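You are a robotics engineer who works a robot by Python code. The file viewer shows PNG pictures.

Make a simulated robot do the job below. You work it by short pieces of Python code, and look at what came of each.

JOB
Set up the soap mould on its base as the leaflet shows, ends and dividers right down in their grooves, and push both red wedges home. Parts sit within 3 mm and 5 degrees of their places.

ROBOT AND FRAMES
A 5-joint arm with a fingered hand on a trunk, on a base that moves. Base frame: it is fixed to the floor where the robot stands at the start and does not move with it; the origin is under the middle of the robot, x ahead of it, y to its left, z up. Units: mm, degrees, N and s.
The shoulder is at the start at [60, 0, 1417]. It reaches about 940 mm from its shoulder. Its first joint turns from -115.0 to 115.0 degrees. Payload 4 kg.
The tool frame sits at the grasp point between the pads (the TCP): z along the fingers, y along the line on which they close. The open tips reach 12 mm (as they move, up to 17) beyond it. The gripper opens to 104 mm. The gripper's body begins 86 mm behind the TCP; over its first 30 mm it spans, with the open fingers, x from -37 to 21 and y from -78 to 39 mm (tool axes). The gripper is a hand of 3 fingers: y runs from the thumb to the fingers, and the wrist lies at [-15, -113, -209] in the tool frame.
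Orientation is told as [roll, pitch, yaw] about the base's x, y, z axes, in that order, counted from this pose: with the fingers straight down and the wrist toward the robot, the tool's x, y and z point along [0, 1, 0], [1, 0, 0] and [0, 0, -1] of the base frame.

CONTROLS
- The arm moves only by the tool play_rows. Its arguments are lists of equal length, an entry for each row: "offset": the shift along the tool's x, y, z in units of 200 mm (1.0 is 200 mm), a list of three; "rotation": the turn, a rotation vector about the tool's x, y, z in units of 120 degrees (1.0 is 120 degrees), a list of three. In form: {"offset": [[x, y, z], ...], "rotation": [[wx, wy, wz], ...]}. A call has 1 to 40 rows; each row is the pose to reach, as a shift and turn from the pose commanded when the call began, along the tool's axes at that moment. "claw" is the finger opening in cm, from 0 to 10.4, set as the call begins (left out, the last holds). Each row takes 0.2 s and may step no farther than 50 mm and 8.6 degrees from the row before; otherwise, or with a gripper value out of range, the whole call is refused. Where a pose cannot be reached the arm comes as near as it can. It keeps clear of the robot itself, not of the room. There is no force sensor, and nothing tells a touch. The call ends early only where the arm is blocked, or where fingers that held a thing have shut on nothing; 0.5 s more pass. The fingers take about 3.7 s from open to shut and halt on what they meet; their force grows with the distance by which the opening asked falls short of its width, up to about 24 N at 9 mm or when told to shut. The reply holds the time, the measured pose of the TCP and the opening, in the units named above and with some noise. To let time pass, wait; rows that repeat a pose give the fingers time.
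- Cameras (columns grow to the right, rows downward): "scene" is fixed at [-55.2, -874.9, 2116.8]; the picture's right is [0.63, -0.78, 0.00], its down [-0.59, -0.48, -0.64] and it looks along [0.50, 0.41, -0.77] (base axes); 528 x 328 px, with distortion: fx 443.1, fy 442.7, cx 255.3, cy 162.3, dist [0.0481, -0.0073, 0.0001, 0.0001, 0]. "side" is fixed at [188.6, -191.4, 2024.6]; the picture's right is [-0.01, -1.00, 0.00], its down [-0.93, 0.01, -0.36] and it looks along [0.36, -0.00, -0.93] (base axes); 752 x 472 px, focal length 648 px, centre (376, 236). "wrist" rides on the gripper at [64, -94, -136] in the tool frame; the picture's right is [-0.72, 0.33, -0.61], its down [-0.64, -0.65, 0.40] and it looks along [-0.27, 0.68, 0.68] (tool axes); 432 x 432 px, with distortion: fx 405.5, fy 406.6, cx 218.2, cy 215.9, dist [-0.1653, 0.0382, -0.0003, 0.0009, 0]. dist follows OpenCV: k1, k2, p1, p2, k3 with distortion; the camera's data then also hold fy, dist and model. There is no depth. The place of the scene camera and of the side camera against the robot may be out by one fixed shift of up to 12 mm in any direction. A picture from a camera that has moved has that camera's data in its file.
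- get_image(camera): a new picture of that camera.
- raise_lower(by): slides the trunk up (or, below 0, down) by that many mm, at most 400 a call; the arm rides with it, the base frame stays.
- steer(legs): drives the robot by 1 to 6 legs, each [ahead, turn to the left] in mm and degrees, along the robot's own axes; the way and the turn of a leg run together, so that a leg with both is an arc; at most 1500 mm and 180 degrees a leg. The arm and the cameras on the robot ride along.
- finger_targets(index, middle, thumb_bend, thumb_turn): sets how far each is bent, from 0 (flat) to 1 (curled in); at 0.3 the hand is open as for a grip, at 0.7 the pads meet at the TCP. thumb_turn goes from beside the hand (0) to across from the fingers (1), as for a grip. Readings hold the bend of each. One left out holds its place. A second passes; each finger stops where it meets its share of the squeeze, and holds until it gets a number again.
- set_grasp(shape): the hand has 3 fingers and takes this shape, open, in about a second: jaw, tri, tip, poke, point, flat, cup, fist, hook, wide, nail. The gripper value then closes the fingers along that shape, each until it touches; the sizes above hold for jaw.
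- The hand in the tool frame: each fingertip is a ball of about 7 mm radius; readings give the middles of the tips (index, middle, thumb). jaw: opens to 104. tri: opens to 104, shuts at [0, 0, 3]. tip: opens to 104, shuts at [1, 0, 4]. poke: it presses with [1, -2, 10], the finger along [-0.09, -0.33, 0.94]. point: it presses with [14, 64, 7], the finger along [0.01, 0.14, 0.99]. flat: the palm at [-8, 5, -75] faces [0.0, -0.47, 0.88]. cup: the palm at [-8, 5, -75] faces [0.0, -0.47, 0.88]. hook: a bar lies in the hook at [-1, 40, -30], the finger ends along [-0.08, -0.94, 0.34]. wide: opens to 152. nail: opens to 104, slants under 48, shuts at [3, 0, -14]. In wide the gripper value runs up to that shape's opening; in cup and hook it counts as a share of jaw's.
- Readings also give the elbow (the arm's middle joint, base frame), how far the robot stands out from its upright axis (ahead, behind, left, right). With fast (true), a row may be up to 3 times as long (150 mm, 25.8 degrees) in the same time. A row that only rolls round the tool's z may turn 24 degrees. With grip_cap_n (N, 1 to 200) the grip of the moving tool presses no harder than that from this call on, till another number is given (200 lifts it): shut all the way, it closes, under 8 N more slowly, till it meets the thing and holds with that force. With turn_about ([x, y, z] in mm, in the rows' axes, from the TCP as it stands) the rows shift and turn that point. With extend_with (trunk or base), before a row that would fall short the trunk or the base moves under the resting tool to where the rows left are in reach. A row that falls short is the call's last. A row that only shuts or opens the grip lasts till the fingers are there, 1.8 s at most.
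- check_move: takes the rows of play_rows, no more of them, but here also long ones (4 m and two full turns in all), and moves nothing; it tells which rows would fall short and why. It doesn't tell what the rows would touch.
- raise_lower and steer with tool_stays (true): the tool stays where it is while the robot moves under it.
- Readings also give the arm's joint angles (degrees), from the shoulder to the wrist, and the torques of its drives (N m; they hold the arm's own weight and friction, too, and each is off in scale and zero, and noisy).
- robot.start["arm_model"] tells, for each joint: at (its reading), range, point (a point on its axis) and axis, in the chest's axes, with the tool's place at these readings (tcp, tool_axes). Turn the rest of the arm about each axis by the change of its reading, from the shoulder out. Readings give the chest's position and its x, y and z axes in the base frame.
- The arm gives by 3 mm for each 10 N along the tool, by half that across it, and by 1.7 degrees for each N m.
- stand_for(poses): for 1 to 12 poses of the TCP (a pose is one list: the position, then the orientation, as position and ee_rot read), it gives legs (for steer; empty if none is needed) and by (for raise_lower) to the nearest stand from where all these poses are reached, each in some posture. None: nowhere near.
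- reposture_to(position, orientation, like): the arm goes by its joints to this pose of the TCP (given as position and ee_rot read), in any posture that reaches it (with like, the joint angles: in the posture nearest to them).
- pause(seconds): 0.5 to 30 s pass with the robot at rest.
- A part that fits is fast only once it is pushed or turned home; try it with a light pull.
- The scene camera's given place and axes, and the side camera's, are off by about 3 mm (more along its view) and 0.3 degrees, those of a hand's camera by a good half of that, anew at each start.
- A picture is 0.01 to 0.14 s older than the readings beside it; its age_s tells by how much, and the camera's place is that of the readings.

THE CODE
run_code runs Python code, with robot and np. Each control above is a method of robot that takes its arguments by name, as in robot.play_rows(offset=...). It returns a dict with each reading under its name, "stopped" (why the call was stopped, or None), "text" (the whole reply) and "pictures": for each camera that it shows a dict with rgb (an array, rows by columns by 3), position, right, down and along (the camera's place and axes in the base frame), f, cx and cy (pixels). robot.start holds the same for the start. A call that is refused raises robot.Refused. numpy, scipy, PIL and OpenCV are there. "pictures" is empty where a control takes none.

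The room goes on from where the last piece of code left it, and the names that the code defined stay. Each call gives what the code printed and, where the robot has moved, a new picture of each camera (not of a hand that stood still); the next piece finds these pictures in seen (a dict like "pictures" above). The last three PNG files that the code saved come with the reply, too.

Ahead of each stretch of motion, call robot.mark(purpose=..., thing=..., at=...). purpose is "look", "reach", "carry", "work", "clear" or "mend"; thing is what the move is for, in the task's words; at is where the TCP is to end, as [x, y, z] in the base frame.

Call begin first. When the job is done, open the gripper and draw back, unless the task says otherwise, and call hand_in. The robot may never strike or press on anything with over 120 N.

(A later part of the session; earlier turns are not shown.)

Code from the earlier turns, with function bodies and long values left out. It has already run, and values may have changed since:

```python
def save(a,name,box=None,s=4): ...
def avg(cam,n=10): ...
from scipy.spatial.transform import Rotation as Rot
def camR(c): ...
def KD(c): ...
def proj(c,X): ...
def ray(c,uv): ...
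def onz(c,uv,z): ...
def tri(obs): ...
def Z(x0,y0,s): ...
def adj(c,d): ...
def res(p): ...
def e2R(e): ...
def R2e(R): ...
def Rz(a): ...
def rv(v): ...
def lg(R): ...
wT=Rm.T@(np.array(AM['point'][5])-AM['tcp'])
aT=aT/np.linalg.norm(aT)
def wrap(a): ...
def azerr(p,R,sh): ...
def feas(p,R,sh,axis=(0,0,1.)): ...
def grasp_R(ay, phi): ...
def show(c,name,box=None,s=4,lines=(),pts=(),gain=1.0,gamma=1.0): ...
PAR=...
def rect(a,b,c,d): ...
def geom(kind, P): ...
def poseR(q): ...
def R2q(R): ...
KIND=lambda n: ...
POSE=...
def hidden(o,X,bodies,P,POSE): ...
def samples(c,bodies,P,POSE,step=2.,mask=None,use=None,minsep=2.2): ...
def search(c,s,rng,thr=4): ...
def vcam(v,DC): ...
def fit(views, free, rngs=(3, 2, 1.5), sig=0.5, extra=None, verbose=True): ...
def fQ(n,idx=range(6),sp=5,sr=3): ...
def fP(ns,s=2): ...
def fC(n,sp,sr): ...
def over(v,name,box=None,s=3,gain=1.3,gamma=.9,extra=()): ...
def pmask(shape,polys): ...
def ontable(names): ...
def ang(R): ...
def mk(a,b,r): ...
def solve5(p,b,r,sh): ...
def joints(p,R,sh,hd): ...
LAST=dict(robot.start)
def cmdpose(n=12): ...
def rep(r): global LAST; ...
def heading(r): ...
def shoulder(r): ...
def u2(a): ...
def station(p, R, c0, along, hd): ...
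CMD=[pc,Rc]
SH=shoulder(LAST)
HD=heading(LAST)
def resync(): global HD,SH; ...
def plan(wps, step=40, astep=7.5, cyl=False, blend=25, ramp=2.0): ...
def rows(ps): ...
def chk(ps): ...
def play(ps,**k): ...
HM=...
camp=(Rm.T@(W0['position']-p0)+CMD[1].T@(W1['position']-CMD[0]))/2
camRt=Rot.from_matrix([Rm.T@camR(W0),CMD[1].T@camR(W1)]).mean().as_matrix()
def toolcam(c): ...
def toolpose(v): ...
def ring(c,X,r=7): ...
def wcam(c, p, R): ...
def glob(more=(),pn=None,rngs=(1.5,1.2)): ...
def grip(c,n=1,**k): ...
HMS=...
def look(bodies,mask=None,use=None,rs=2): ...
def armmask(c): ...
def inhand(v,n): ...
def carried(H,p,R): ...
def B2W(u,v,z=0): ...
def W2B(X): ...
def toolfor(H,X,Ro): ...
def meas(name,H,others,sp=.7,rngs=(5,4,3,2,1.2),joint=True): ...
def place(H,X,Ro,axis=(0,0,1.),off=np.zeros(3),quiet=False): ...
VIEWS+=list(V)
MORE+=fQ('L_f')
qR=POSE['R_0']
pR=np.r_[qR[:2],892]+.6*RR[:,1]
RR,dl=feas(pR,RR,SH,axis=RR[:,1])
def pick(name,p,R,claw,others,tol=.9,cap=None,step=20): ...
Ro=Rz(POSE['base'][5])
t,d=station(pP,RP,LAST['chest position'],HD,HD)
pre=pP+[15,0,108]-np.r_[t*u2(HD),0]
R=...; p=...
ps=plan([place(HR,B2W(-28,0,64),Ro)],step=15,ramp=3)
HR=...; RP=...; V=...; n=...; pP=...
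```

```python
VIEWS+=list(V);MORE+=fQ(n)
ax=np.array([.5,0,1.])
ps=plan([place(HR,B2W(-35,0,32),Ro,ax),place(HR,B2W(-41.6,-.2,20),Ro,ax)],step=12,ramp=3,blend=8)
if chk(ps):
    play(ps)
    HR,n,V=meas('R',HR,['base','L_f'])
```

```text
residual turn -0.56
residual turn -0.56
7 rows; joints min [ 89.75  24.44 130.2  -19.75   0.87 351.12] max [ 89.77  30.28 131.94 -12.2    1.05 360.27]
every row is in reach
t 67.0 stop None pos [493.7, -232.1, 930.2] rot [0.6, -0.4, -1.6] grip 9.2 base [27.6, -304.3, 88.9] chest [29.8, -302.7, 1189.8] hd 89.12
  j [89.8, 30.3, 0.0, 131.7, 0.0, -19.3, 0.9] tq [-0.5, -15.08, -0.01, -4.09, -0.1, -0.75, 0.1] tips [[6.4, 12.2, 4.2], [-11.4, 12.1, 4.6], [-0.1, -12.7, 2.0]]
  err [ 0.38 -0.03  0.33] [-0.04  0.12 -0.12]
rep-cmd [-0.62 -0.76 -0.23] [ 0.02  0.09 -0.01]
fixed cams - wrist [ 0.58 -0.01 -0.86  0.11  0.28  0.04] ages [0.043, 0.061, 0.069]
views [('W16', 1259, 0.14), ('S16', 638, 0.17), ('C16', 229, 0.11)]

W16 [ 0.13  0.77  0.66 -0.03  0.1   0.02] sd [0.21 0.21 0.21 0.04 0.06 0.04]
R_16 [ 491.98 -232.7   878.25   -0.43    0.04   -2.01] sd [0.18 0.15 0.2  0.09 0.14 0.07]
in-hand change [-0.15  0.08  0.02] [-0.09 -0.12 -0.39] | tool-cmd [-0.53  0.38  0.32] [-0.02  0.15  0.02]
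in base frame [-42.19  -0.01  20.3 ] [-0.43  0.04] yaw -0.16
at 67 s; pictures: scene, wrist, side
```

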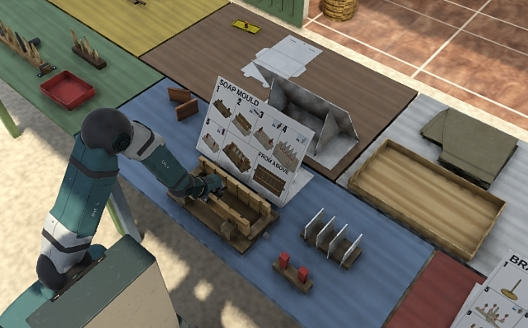

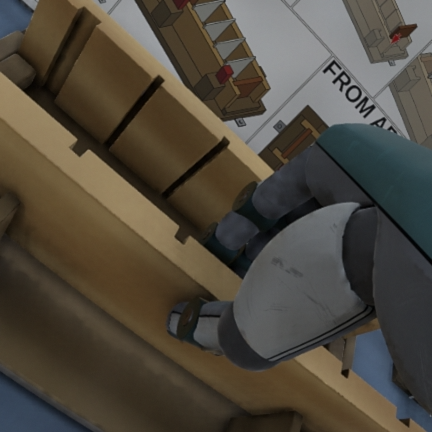

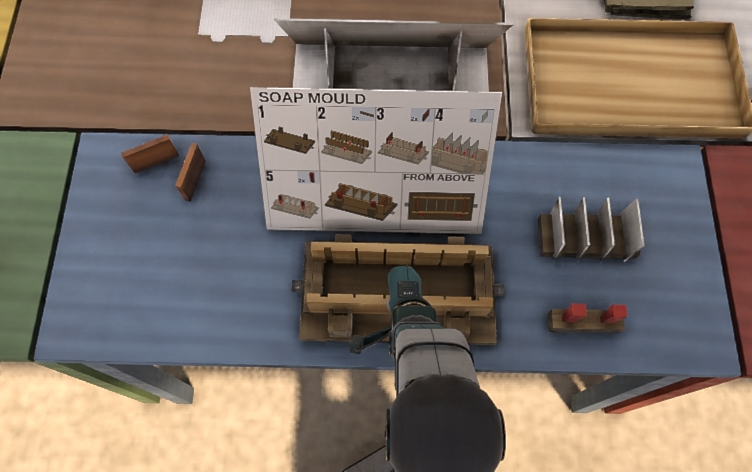

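```python
VIEWS+=list(V);MORE+=fQ(n)
ps=plan([(CMD[0]+[.2,.1,-20.3],CMD[1])],step=5,ramp=2)
play(ps)
HR,n,V=meas('R',HR,['base','L_f'])
```

```text
t 68.7 stop None pos [493.5, -232.1, 916.9] rot [0.8, -0.7, -1.5] grip 8.8 base [27.6, -304.3, 88.9] chest [27.7, -302.5, 1190.4] hd 89.12
  j [89.7, 33.0, 0.0, 131.1, 0.0, -21.8, 1.1] tq [0.07, -9.19, -0.17, -0.48, -0.09, 0.59, -0.07] tips [[5.1, 11.9, 2.5], [-11.4, 12.1, 4.6], [-0.1, -12.7, 2.0]]
  err [-0.02 -0.13  7.33] [ 0.16 -0.18 -0.03]
rep-cmd [-1.9   0.96  6.67] [ 0.2  -0.2  -0.07]
fixed cams - wrist [0.26 0.14 0.14 0.23 0.24 0.08] ages [0.051, 0.102, 0.044]
views [('W17', 1286, 0.13), ('S17', 664, 0.16), ('C17', 237, 0.12)]

W17 [ 0.68  0.55  3.2   0.   -0.11 -0.02] sd [0.21 0.17 0.22 0.04 0.06 0.03]
R_17 [ 492.4  -229.48  865.59    2.38    0.23   -1.88] sd [0.16 0.15 0.21 0.09 0.12 0.07]
in-hand change [ 2.21 -0.85 -1.18] [ 0.53  2.69 -0.15] | tool-cmd [0.18 1.17 6.77] [ 0.1  -0.21 -0.06]
in base frame [-41.87   3.22   7.65] [2.38 0.23] yaw -0.04
at 69 s; pictures: scene, wrist, side
```

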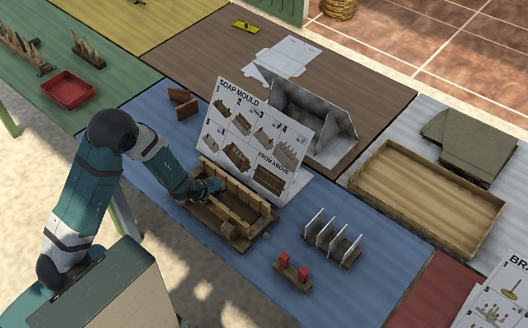

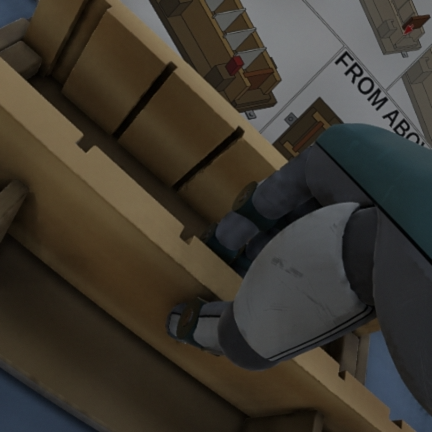

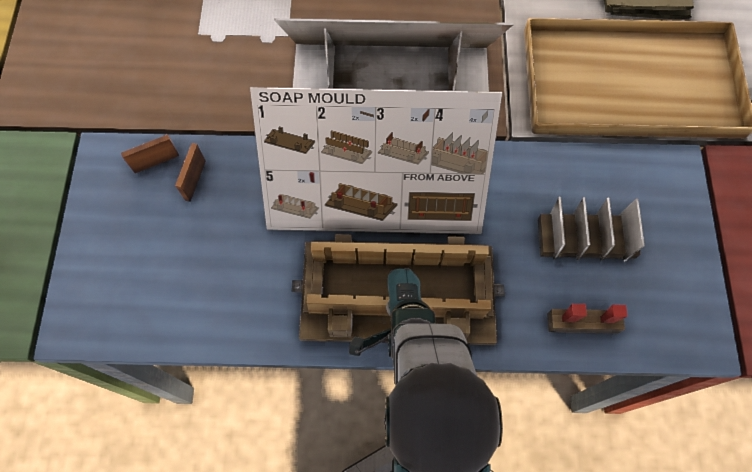

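```python
p0_=CMD[0].copy();ev=poseR(POSE['base'])[:,1];eu=poseR(POSE['base'])[:,0];ez=np.array([0,0,1.])
robot.mark(purpose='mend',thing='near side board',at=list(p0_-1.8*ev))
ps=plan([(p0_+8*ez-.5*ev,CMD[1]),(p0_+8*ez-4.2*ev,CMD[1]),(p0_+5*ez-3.8*ev,CMD[1]),(p0_-1.8*ev,CMD[1])],step=3,ramp=1,blend=1)
play(ps)
HR,n,V=meas('R',HR,['base','L_f'],sp=2)
```

```text
t 70.7 stop None pos [494.1, -233.7, 910.5] rot [0.8, -0.3, -1.8] grip 9.1 base [27.6, -304.3, 88.9] chest [28.6, -300.8, 1189.6] hd 89.11
  j [90.0, 33.7, 0.0, 131.1, 0.0, -22.1, 1.3] tq [0.81, -15.48, -0.3, -3.36, -0.07, -0.71, 0.05] tips [[5.1, 11.9, 2.5], [-11.4, 12.1, 4.6], [-0.1, -12.7, 2.0]]
  err [0.63 0.07 0.93] [ 0.17  0.22 -0.11]
rep-cmd [-0.2   0.99  1.57] [ 0.18  0.13 -0.23]
fixed cams - wrist [ 0.35 -0.01 -0.06  0.1   0.14 -0.02] ages [0.027, 0.045, 0.053]
views [('W18', 1308, 0.15), ('S18', 657, 0.15), ('C18', 227, 0.12)]

W18 [ 0.42  0.65  0.94  0.05  0.06 -0.09] sd [0.19 0.17 0.22 0.04 0.06 0.03]
R_18 [ 492.26 -233.26  859.49   -0.3    -0.52   -1.87] sd [0.18 0.14 0.2  0.09 0.13 0.07]
in-hand change [-1.98  0.65  0.68] [-1.07 -2.71 -0.41] | tool-cmd [-0.2   1.14  1.37] [ 0.14  0.12 -0.21]
in base frame [-41.89  -0.56   1.54] [-0.3  -0.52] yaw -0.03
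at 71 s; pictures: scene, wrist, side
```

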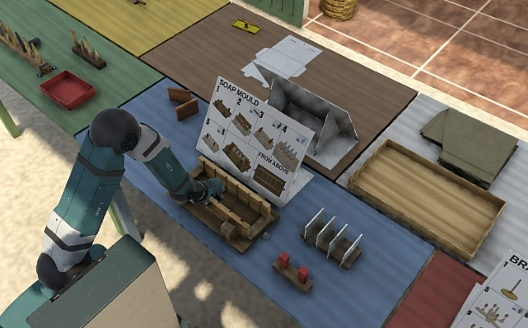

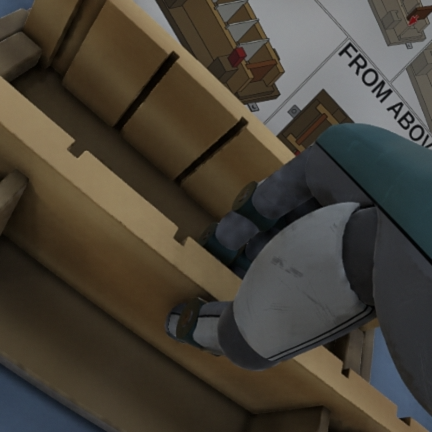

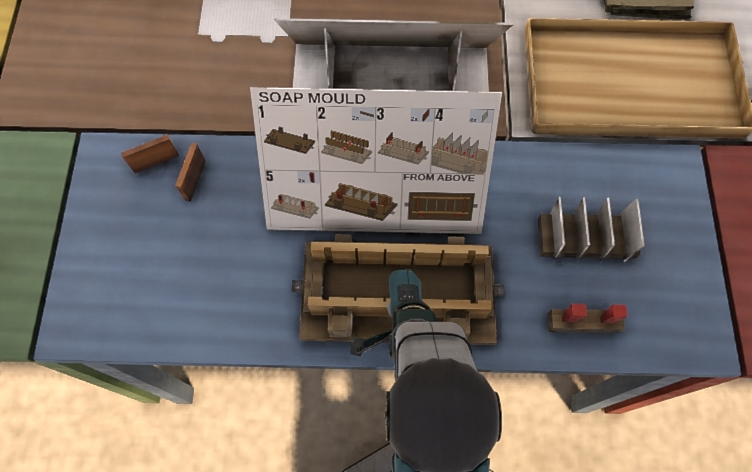

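```python
robot.mark(purpose='clear',thing='near side board',at=list(CMD[0]+[0,0,70]))
grip(4.0)
POSE['R_f']=POSE[n].copy();POSE['R_f'][2:5]=[858.3,0,0]
V=look(['base','L_f','R_f'],mask=HM|HMS);fit(V,fC(V[0]['id'],1.5,.15)+fQ('R_f'));print(W2B(POSE['R_f'][:3]))
VIEWS+=list(V);MORE+=fQ('R_f')
def platepose(q,phi,shift,depth,Hh):
    Ro=poseR(q);R=Ro@grasp_R(90,phi);return q[:3]+Ro@np.array([shift,0,Hh-depth])+.5*R[:,1],R
pB,RB=platepose(POSE['B_0'],-52,13,12,69.6)
t,d=station(pB,RB,LAST['chest position'],HD,HD);print(t,d,joints(pB,RB,SH+np.r_[t*u2(HD),0],HD))
```

```text
t 72.3 stop None pos [494.4, -233.7, 910.5] rot [0.9, -0.5, -2.0] grip 39.2 base [27.6, -304.3, 88.9] chest [28.5, -301.1, 1189.6] hd 89.12
  j [90.1, 33.8, 0.0, 130.9, 0.0, -22.1, 1.2] tq [-0.34, -15.02, -0.21, -3.47, -0.09, -0.64, 0.07] tips [[6.4, 27.4, 4.5], [-11.9, 27.5, 3.8], [0.5, -27.1, 3.1]]
  err [0.93 0.07 0.93] [ 0.26  0.01 -0.31]
rep-cmd [ 0.7  -0.51  0.87] [ 0.21 -0.03 -0.27]
views [('W19', 1216, 0.16), ('S19', 654, 0.17), ('C19', 236, 0.12)]

W19 [ 0.64  0.68  1.27  0.04  0.13 -0.13] sd [0.26 0.19 0.26 0.04 0.08 0.04]
R_f [ 492.36 -233.26  858.93   -0.15    0.02   -2.02] sd [0.2  0.14 0.21 0.09 0.16 0.07]
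[-41.8   -0.56   0.98]
1.5349273209968273 669.6663223098184 [ 59.19  85.76  33.16   0.54 -64.82 686.48]
at 72 s; pictures: scene, wrist, side
```

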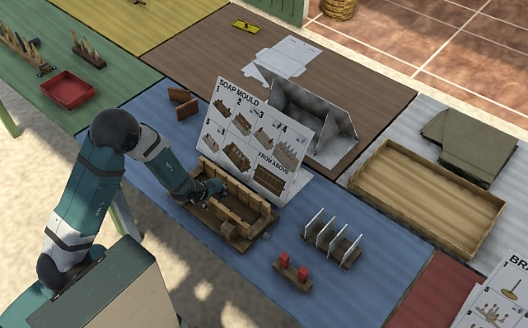

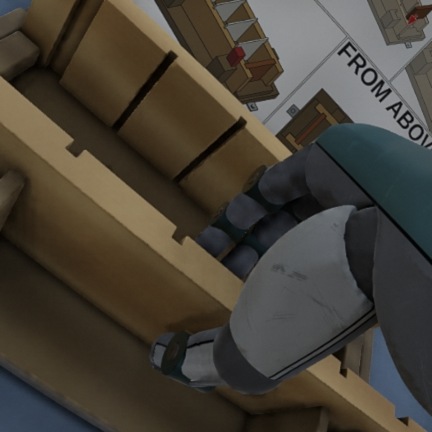

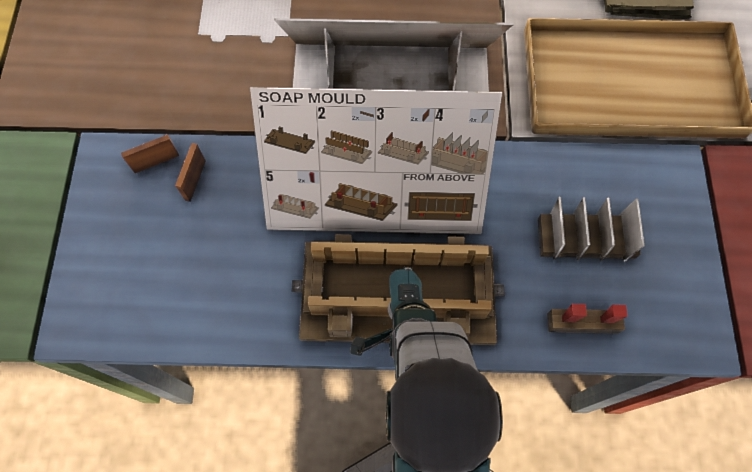

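```python
def spheres(p,R,op=30):
    T=lambda x:p+R@np.array(x,float);h=op/2+7;w=T(wT)
    caps=[('wrist',w,T(wT+aT*95),46),('palm',T(wT+aT*105),T([-3,12,-82]),29),
     ('index',T([14,25,-70]),T([10,h*.6+24,-32]),9.5),('index',T([10,h*.6+24,-32]),T([6,h,4]),8),
     ('middle',T([-18,25,-70]),T([-14,h*.6+24,-32]),9.5),('middle',T([-14,h*.6+24,-32]),T([-11,h,4]),8),
     ('thenar',T([7,-35,-95]),T([4,-h*.4-22,-50]),16),('thumb',T([3,-h*.4-22,-40]),T([0,-h,3]),8.5),
     ('bracket',T(camp-camRt[:,2]*12),T([10,-60,-135]),10),('camera',T(camp-camRt[:,2]*12),T(camp-camRt[:,2]*12),21),('forearm',w,w+(SH-w)*.4,50)]
    return [(n,X,r) for n,a,b,r in caps for X in np.linspace(a,b,7)]
Rl=Rz(-1.9)@Rot.from_euler('y',30,degrees=True).as_matrix()
FIX=[('leaflet',np.array([668,20,843.]),Rl,np.array([[0,-421,0],[5,0,302.]])),('table',np.array([600,0,840.5]),Rz(-1.9),np.array([[-198,-2000,-50],[300,2000,0.]])),
 ('wedges',np.array([474,-579,840.]),Rz(-1.9),np.array([[-12,-46,0],[12,46,98.]]))]
def clear(ps,bodies,op=30,H=None,kind=None,n=5):
    obs=list(FIX)+[(b,POSE[b][:3],poseR(POSE[b]),bx) for b in bodies for bx in geom(KIND(b),PAR)[1]]
    best={}
    for i,(p,R) in enumerate(ps):
        S_=spheres(p,R,op)
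        if H is not None:
            S_+=[('part',p+R@(H[0]+H[1]@x),0) for a,b in geom(kind,PAR)[0] for x in np.linspace(a,b,5)]
        X=np.array([s[1] for s in S_]);rr=np.array([s[2] for s in S_])
        for nm,o,Ro_,(lo,hi) in obs:
            Y=(X-o)@Ro_;d=np.linalg.norm(Y-np.clip(Y,lo,hi),axis=1)-rr;j=d.argmin()
            if d[j]<best.get(nm,(1e9,))[0]: best[nm]=(round(float(d[j]),1),S_[j][0],i)
    print(sorted(best.items(),key=lambda x:x[1][0])[:n]);return min(v[0] for v in best.values())
ps=plan([(CMD[0]+[0,0,75],CMD[1]),(np.array([600,60,1000.]),grasp_R(60,-28)),(pB+[-4,-2,48],RB)],step=47,astep=8.2,blend=50)
c=clear(ps[1:],['base','L_f','R_f','A_0','B_0'],40)
robot.mark(purpose='reach',thing='first end',at=list(pB))
if c>5 and chk(ps):
    play(ps)
    V=look(['base','L_f','R_f','A_0','B_0'],mask=HM|HMS);V[0]['use']=['A_0','B_0']
    fit(V[:1],fC(V[0]['id'],1,.15)+fQ('A_0',[0,1,5],1,1)+fQ('B_0',[0,1,5],1,1))
    VIEWS+=list(V);glob(MORE)
    over(V[0],'a.png');over(V[1],'b.png',(100,120,520,360),4)
```

```text
[('R_f', (19.8, 'thumb', 0)), ('B_0', (26.2, 'index', 14)), ('A_0', (45.4, 'index', 15)), ('L_f', (57.5, 'index', 5)), ('base', (65.7, 'thumb', 3))]
17 rows; joints min [ 58.97  22.01  42.57 -20.57 -64.82 348.62] max [ 89.96  77.03 132.42  -0.15   1.05 673.8 ]
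every row is in reach
t 76.1 stop None pos [782.7, 167.4, 944.4] rot [-51.5, 0.1, 76.4] grip 39.2 base [27.6, -304.3, 88.9] chest [28.6, -301.0, 1189.6] hd 89.12
  j [58.9, 77.3, 0.0, 42.0, 0.0, 0.6, -64.7] tq [-0.67, -25.52, 0.22, -7.77, -0.13, -0.85, 0.11] tips [[6.4, 27.4, 4.5], [-11.9, 27.5, 3.8], [0.5, -27.1, 3.1]]
  err [-1.32  1.82 -1.85] [ 0.02  0.51 -0.03]
rep-cmd [-1.94  2.22 -0.75] [0.   0.64 0.07]
views [('W20', 568, 0.13)]

W20 [-0.11  0.38 -0.53 -0.1   0.08  0.03] sd [0.64 0.65 0.42 0.08 0.1  0.13]
A_0 [816.8  253.79 840.65   0.     0.   -64.98] sd [0.65 0.62 0.47]
B_0 [775.26 170.01 840.65   0.     0.   -13.66] sd [0.61 0.59 0.21]
views [('S1', 924, 0.15), ('C0', 418, 0.1), ('W0', 599, 0.17), ('W1', 724, 0.11), ('W2', 790, 0.12), ('W7', 755, 0.13), ('S7', 377, 0.14), ('C7', 178, 0.11), ('W9', 734, 0.15), ('S9', 284, 0.18), ('C9', 135, 0.13), ('W12', 396, 0.07), ('S12', 662, 0.15), ('C12', 218, 0.11), ('W13', 492, 0.07), ('W15', 834, 0.09), ('S15', 558, 0.15), ('C15', 228, 0.13), ('W16', 1251, 0.11), ('S16', 632, 0.16), ('C16', 231, 0.1), ('W19', 1198, 0.12), ('S19', 630, 0.15), ('C19', 226, 0.11), ('W20', 566, 0.13), ('S20', 792, 0.14), ('C20', 352, 0.09)]
bu=94.65(0.11) bv=179.45(0.17) bt=17.35(0.25) pu0=68.18(0.14) pu1=89.81(0.15) pv=103.98(0.09) pw=14.73(0.11) ph=54.64(0.18) ru0=-48.05(0.59) ru1=67.62(0.20) rv0=161.22(0.22) rv1=173.63(0.17) rh=13.34(0.15) su0=-30.49(0.83) su1=50.57(0.16) sv0=142.38(0.15) ku0=-89.61(0.14) ku1=-50.79(0.15) ku2=-63.01(0.17) kw0=13.16(0.13) kw1=19.92(0.07) kh=54.81(0.21) sT=15.84(0.04) sL=319.56(0.27) sH=69.44(0.13) gd=6.01(0.03) gE=129.97(0.12) gEw=13.40(0.08) gP=52.04(0.05) gw=5.39(0.03) eL=95.05(0.23) eT=11.40(0.17) eH=69.24(0.18)
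side [ 1.24  3.66 -1.09 -0.13 -0.14  0.02] sd [1.16 1.08 1.02 0.05 0.06 0.04]
scene [-2.18  1.81 -0.12 -0.13  0.4   0.13] sd [1.83 1.56 1.84 0.06 0.08 0.05]
mount [ 1.55 -0.45 -2.26 -0.05 -0.1   0.05] sd [0.31 0.25 0.48 0.04 0.04 0.04]
L_7 [ 555.85 -153.45  972.05   -2.04   -1.25  131.14] sd [0.38 0.28 0.58 0.09 0.1  0.07]
L_9 [ 579.92 -236.01  926.53   -0.4     0.4   178.66] sd [0.37 0.29 0.54 0.1  0.11 0.08]
L_f [ 594.24 -235.8   858.94    0.05    0.04  178.21] sd [0.35 0.26 0.48 0.06 0.1  0.05]
R_15 [ 504.97 -232.86  922.11   -0.22    0.07   -2.31] sd [0.41 0.31 0.51 0.1  0.18 0.08]
R_16 [ 492.12 -232.9   878.12   -0.36   -0.01   -1.95] sd [0.39 0.3  0.51 0.09 0.14 0.08]
R_f [ 492.55 -233.67  858.64   -0.17   -0.04   -1.99] sd [0.39 0.29 0.51 0.08 0.15 0.07]
W0 [ 0.22 -0.19  0.09  0.05 -0.01 -0.  ] sd [0.33 0.35 0.33 0.04 0.05 0.04]
W1 [-0.04 -0.33  0.09  0.01  0.06  0.  ] sd [0.32 0.3  0.27 0.04 0.05 0.04]
W2 [ 0.1   0.36 -0.33  0.01  0.04  0.02] sd [0.31 0.3  0.25 0.04 0.05 0.04]
W7 [-0.51 -0.14  0.09 -0.05 -0.04 -0.03] sd [0.33 0.32 0.42 0.06 0.06 0.06]
W9 [-0.16 -0.59  0.   -0.02 -0.02 -0.01] sd [0.3  0.35 0.37 0.06 0.06 0.06]
W12 [ 0.09  0.11  0.3  -0.01 -0.02  0.  ] sd [0.35 0.35 0.31 0.06 0.06 0.06]
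W13 [-0.06  0.19 -0.2   0.01  0.01  0.03] sd [0.34 0.34 0.27 0.05 0.07 0.06]
W15 [-0.02 -0.07 -0.01  0.06 -0.02 -0.04] sd [0.28 0.3  0.27 0.05 0.06 0.05]
W16 [ 0.1   0.28 -0.15 -0.03  0.03  0.04] sd [0.26 0.27 0.26 0.05 0.06 0.04]
W19 [ 0.34  0.11  0.35  0.01 -0.01 -0.09] sd [0.25 0.25 0.26 0.04 0.06 0.04]
W20 [-0.05  0.25 -0.25 -0.04  0.04  0.02] sd [0.41 0.41 0.4  0.06 0.07 0.07]
base [ 534.22 -234.29  858.42    0.      0.     -1.8 ] sd [0.35 0.26 0.47 0.04]
L_0 [669.59  88.81 841.06   0.     0.    89.67] sd [0.37 0.27 0.44 0.04]
R_0 [ 780.93 -600.05  841.06    0.      0.     -4.53] sd [0.44 0.4  0.45 0.06]
A_0 [816.6  254.07 841.1    0.     0.   -65.06] sd [0.54 0.43 0.45 0.37]
B_0 [775.09 170.16 841.06   0.     0.   -13.72] sd [0.52 0.33 0.45 0.15]
at 76 s; pictures: scene, wrist, side, a.png, b.png
```

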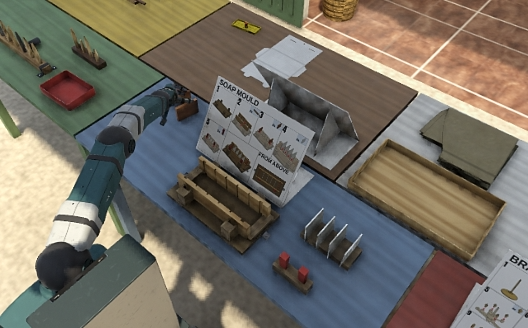

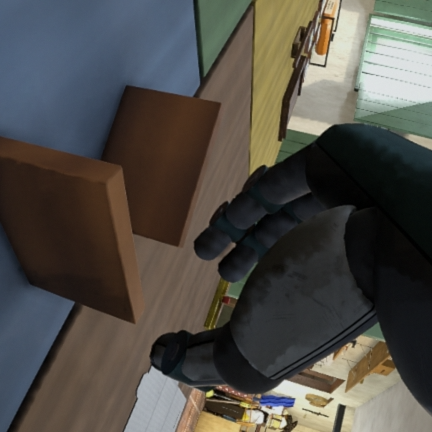

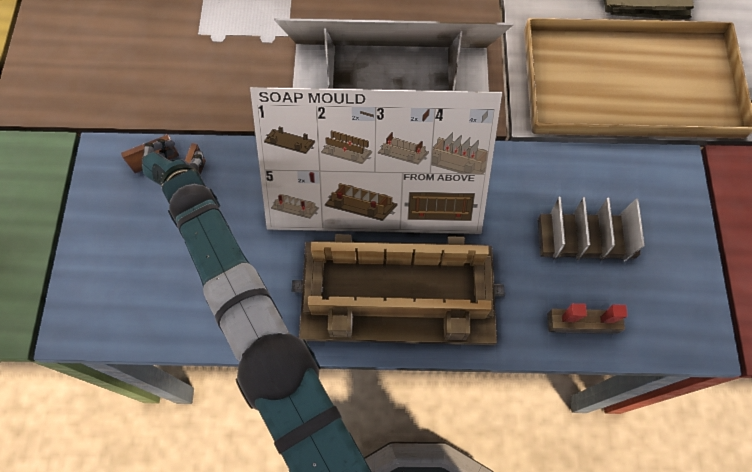

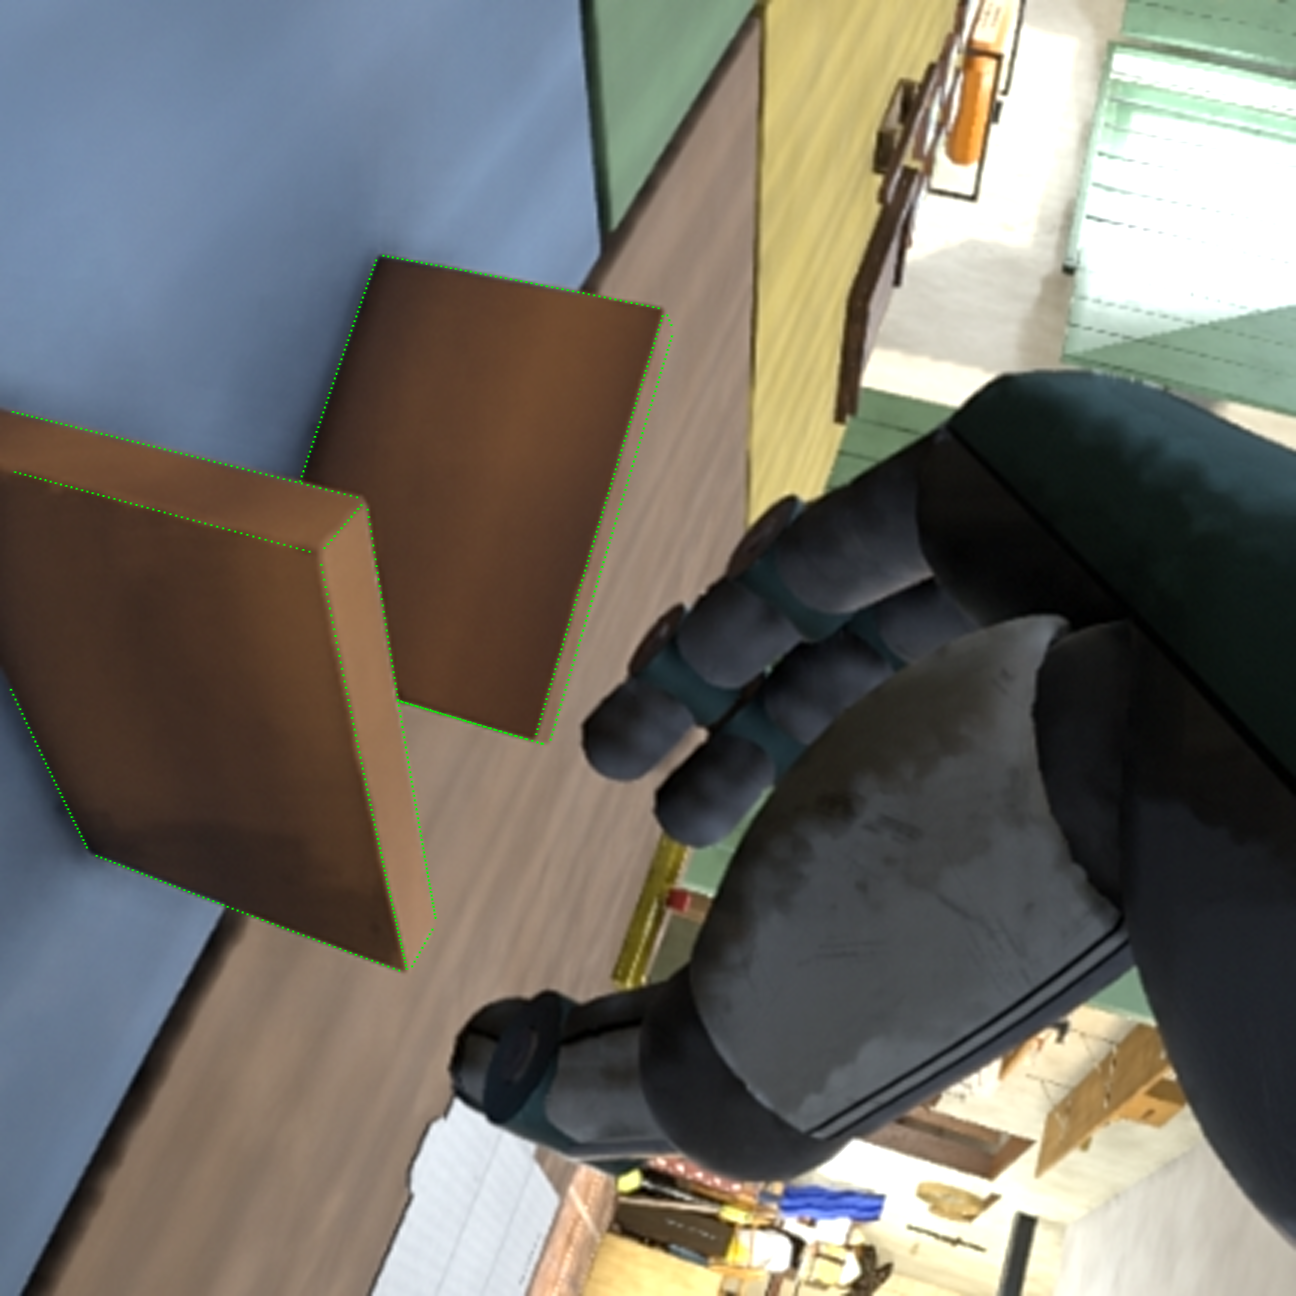

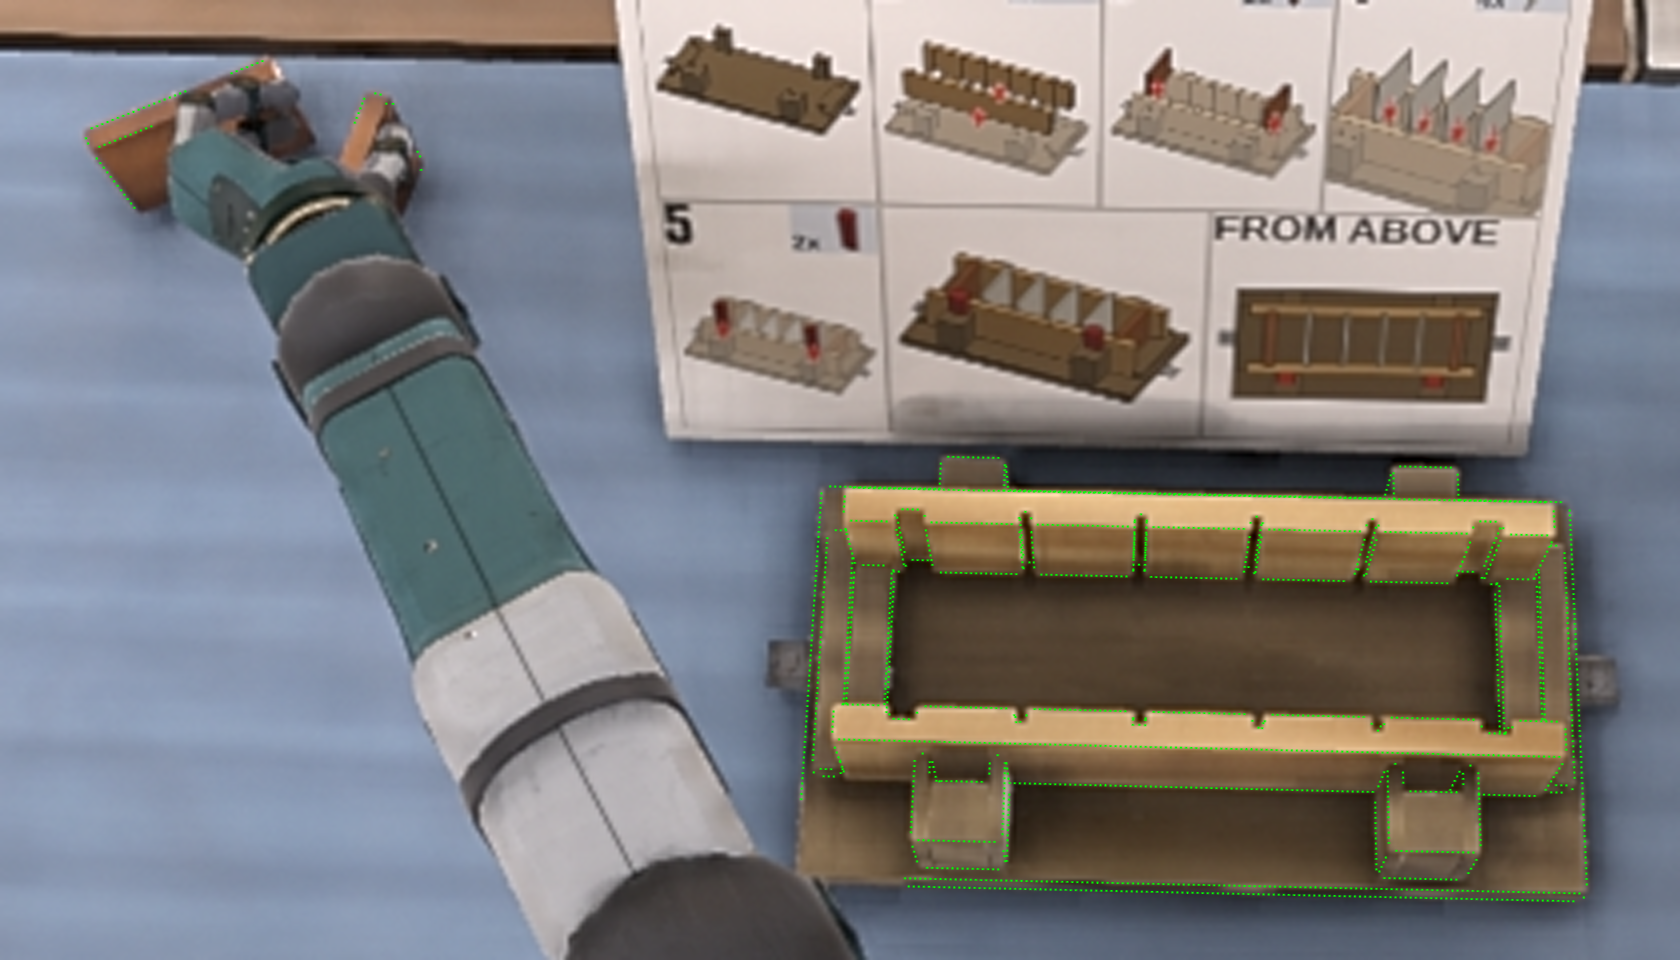

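```python
pB,RB=platepose(POSE['B_0'],-52,13,13,69.4)
RB,dl=feas(pB,RB,SH,axis=RB[:,1]);print(dl)
HB,V=pick('B_0',pB,RB,2.8,['A_0'],tol=.8,cap=16,step=14)
```

```text
0.3104569760205671
7 rows; joints min [ 58.97  77.53  32.14  -0.15 -64.8  674.57] max [ 58.99  86.26  42.08   1.28 -64.57 687.57]
every row is in reach
t 77.9 stop None pos [787.7, 167.8, 896.0] rot [-51.7, 0.0, 76.3] grip 28.1 base [27.6, -304.3, 88.9] chest [28.6, -301.0, 1189.6] hd 89.12
  j [59.1, 86.5, 0.0, 31.8, 0.0, 1.5, -64.7] tq [-0.91, -25.71, 0.17, -7.78, -0.11, -0.86, 0.08] tips [[4.6, 21.3, 3.5], [-10.7, 21.3, 4.2], [-0.2, -22.0, 2.8]]
  err [-0.13  0.23 -1.46] [-0.   -0.01  0.02]
rep-cmd [-0.99  0.96  0.24] [-0.05  0.12  0.05]
views [('W21', 386, 0.14)]

W21 [ 0.86 -0.59 -0.59  0.03 -0.06  0.04] sd [0.19 0.22 0.3  0.07 0.11 0.05]
tool-cmd [ 0.29  0.11 -0.46] [0.01 0.   0.07]
pinch in part frame [15.61  0.08 54.08]
t 79.7 stop None pos [787.6, 167.8, 896.2] rot [-51.7, 0.0, 76.3] grip 6.5 base [27.6, -304.3, 88.9] chest [28.6, -301.0, 1189.6] hd 89.12
  j [59.0, 86.4, 0.0, 31.8, 0.0, 1.5, -64.7] tq [-0.43, -26.08, 0.03, -7.51, -0.1, -0.93, 0.07] tips [[5.4, 10.0, 3.9], [-11.2, 10.5, 3.3], [0.0, -12.3, 2.5]]
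  err [-0.23  0.23 -1.26] [-0.   -0.01  0.02]
at 80 s; pictures: scene, wrist, side
```

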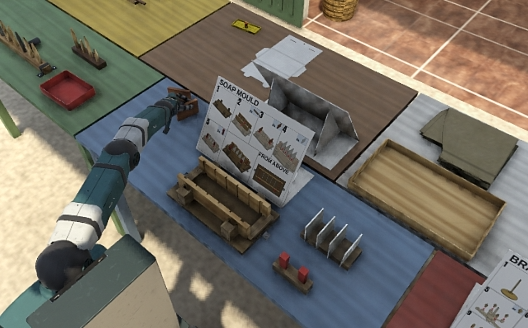

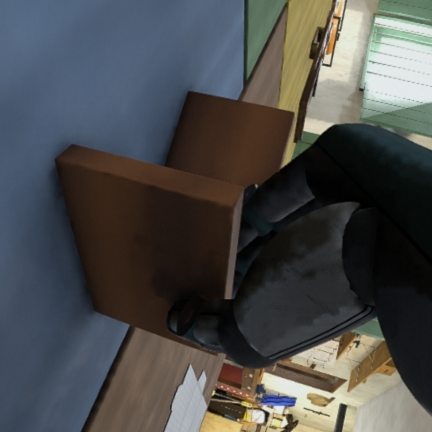

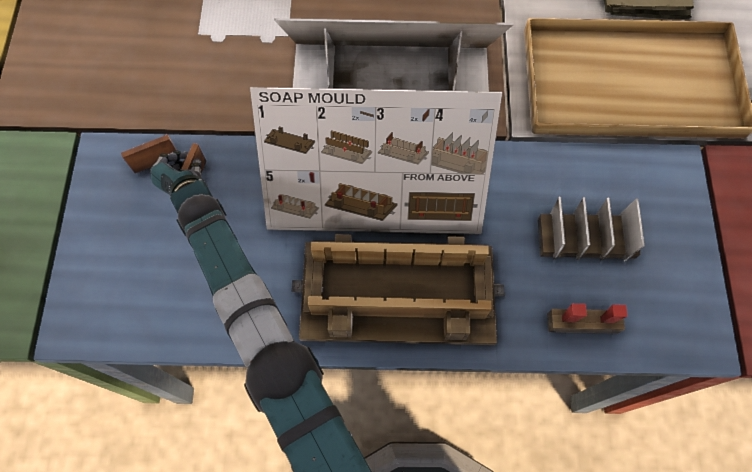

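```python
VIEWS.append(V[0])
def slot(v,z=0,L='L_f',Rn='R_f'):
    x=PAR['sT']/2-PAR['gd'];a=POSE[L][:3]+poseR(POSE[L])@[x,-v,PAR['sH']];b=POSE[Rn][:3]+poseR(POSE[Rn])@[x,v,PAR['sH']]
    m=(a+b)/2;m[2]=POSE['base'][2]+z;return m,Rz(np.degrees(np.arctan2(*(a-b)[1::-1]))),np.linalg.norm(a-b)
X,Ro,gap=slot(130);print(W2B(X),R2q(Ro),gap)
pP,RP=toolfor(HB,X,Ro);robot.mark(purpose='carry',thing='first end (left grooves)',at=list(pP))
t,d=station(pP,RP,LAST['chest position'],HD,HD);print(t,d)
pre=pP+[0,0,95]-np.r_[t*u2(HD),0]
ps=plan([(CMD[0]+[-5,0,70],CMD[1]),(pre,RP)],step=40,astep=5,blend=45,ramp=3)
MB=['base','L_f','R_f']
c=clear(ps[2:],MB+['A_0'],11,HB,'end')
if c>5 and chk(ps):
    play(ps)
    HB,n,V=meas('B',HB,MB+['A_0'])
    pP,RP=toolfor(HB,X,Ro);print(ang(RP),station(pP,RP,LAST['chest position'],HD,HD))
    over(V[0],'a.png')
```

```text
[  9.33 129.97   0.  ] [ 0.    0.   -1.25] 97.44048949226334
-323.15892540296863 515.7772203673331
[('A_0', (46.3, 'part', 0)), ('table', (53.8, 'part', 0)), ('leaflet', (106.0, 'wrist', 0)), ('R_f', (159.3, 'forearm', 0)), ('L_f', (168.8, 'camera', 0))]
11 rows; joints min [ 46.31  44.77  34.35 -21.67 -64.57 517.7 ] max [ 58.97  84.41  96.57   0.92 -64.56 685.12]
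every row is in reach
t 82.3 stop None pos [563.7, 219.3, 1009.2] rot [-51.4, 0.0, 89.1] grip 6.0 base [27.6, -304.3, 88.9] chest [28.6, -301.0, 1189.6] hd 89.12
  j [46.3, 44.7, 0.0, 96.8, 0.0, -21.6, -64.6] tq [-0.39, -19.5, -0.02, -6.48, -0.04, -0.96, 0.08] tips [[5.4, 10.0, 3.9], [-11.2, 10.5, 3.3], [0.0, -12.3, 2.5]]
  err [-2.22  0.47 -0.16] [-0.    0.29  0.14]
rep-cmd [-2.19  0.19 -0.46] [-0.06  0.24  0.12]
fixed cams - wrist [-0.57  0.39  0.59  0.18  0.08 -0.56] ages [0.047, 0.098, 0.04]
views [('W22', 516, 0.09), ('S22', 902, 0.14), ('C22', 363, 0.09)]

W22 [-0.31  0.16 -0.13 -0.01  0.04 -0.  ] sd [0.41 0.39 0.5  0.08 0.06 0.06]
B_22 [551.2  219.43 952.39   0.97   0.03  -3.76] sd [0.41 0.3  0.38 0.21 0.19 0.13]
in-hand change [0.   0.71 0.36] [ 1.49 -0.15  2.48] | tool-cmd [-1.59  0.37 -0.84] [-0.05  0.16  0.06]
in base frame [  2.7  454.03  93.96] [0.97 0.03] yaw -1.96
(np.float64(45.015033357049106), np.float64(30.497665995964734), np.float64(-65.27076891851979)) (np.float64(-363.1570314721356), np.float64(545.2939404649758))
at 82 s; pictures: scene, wrist, side, a.png
```

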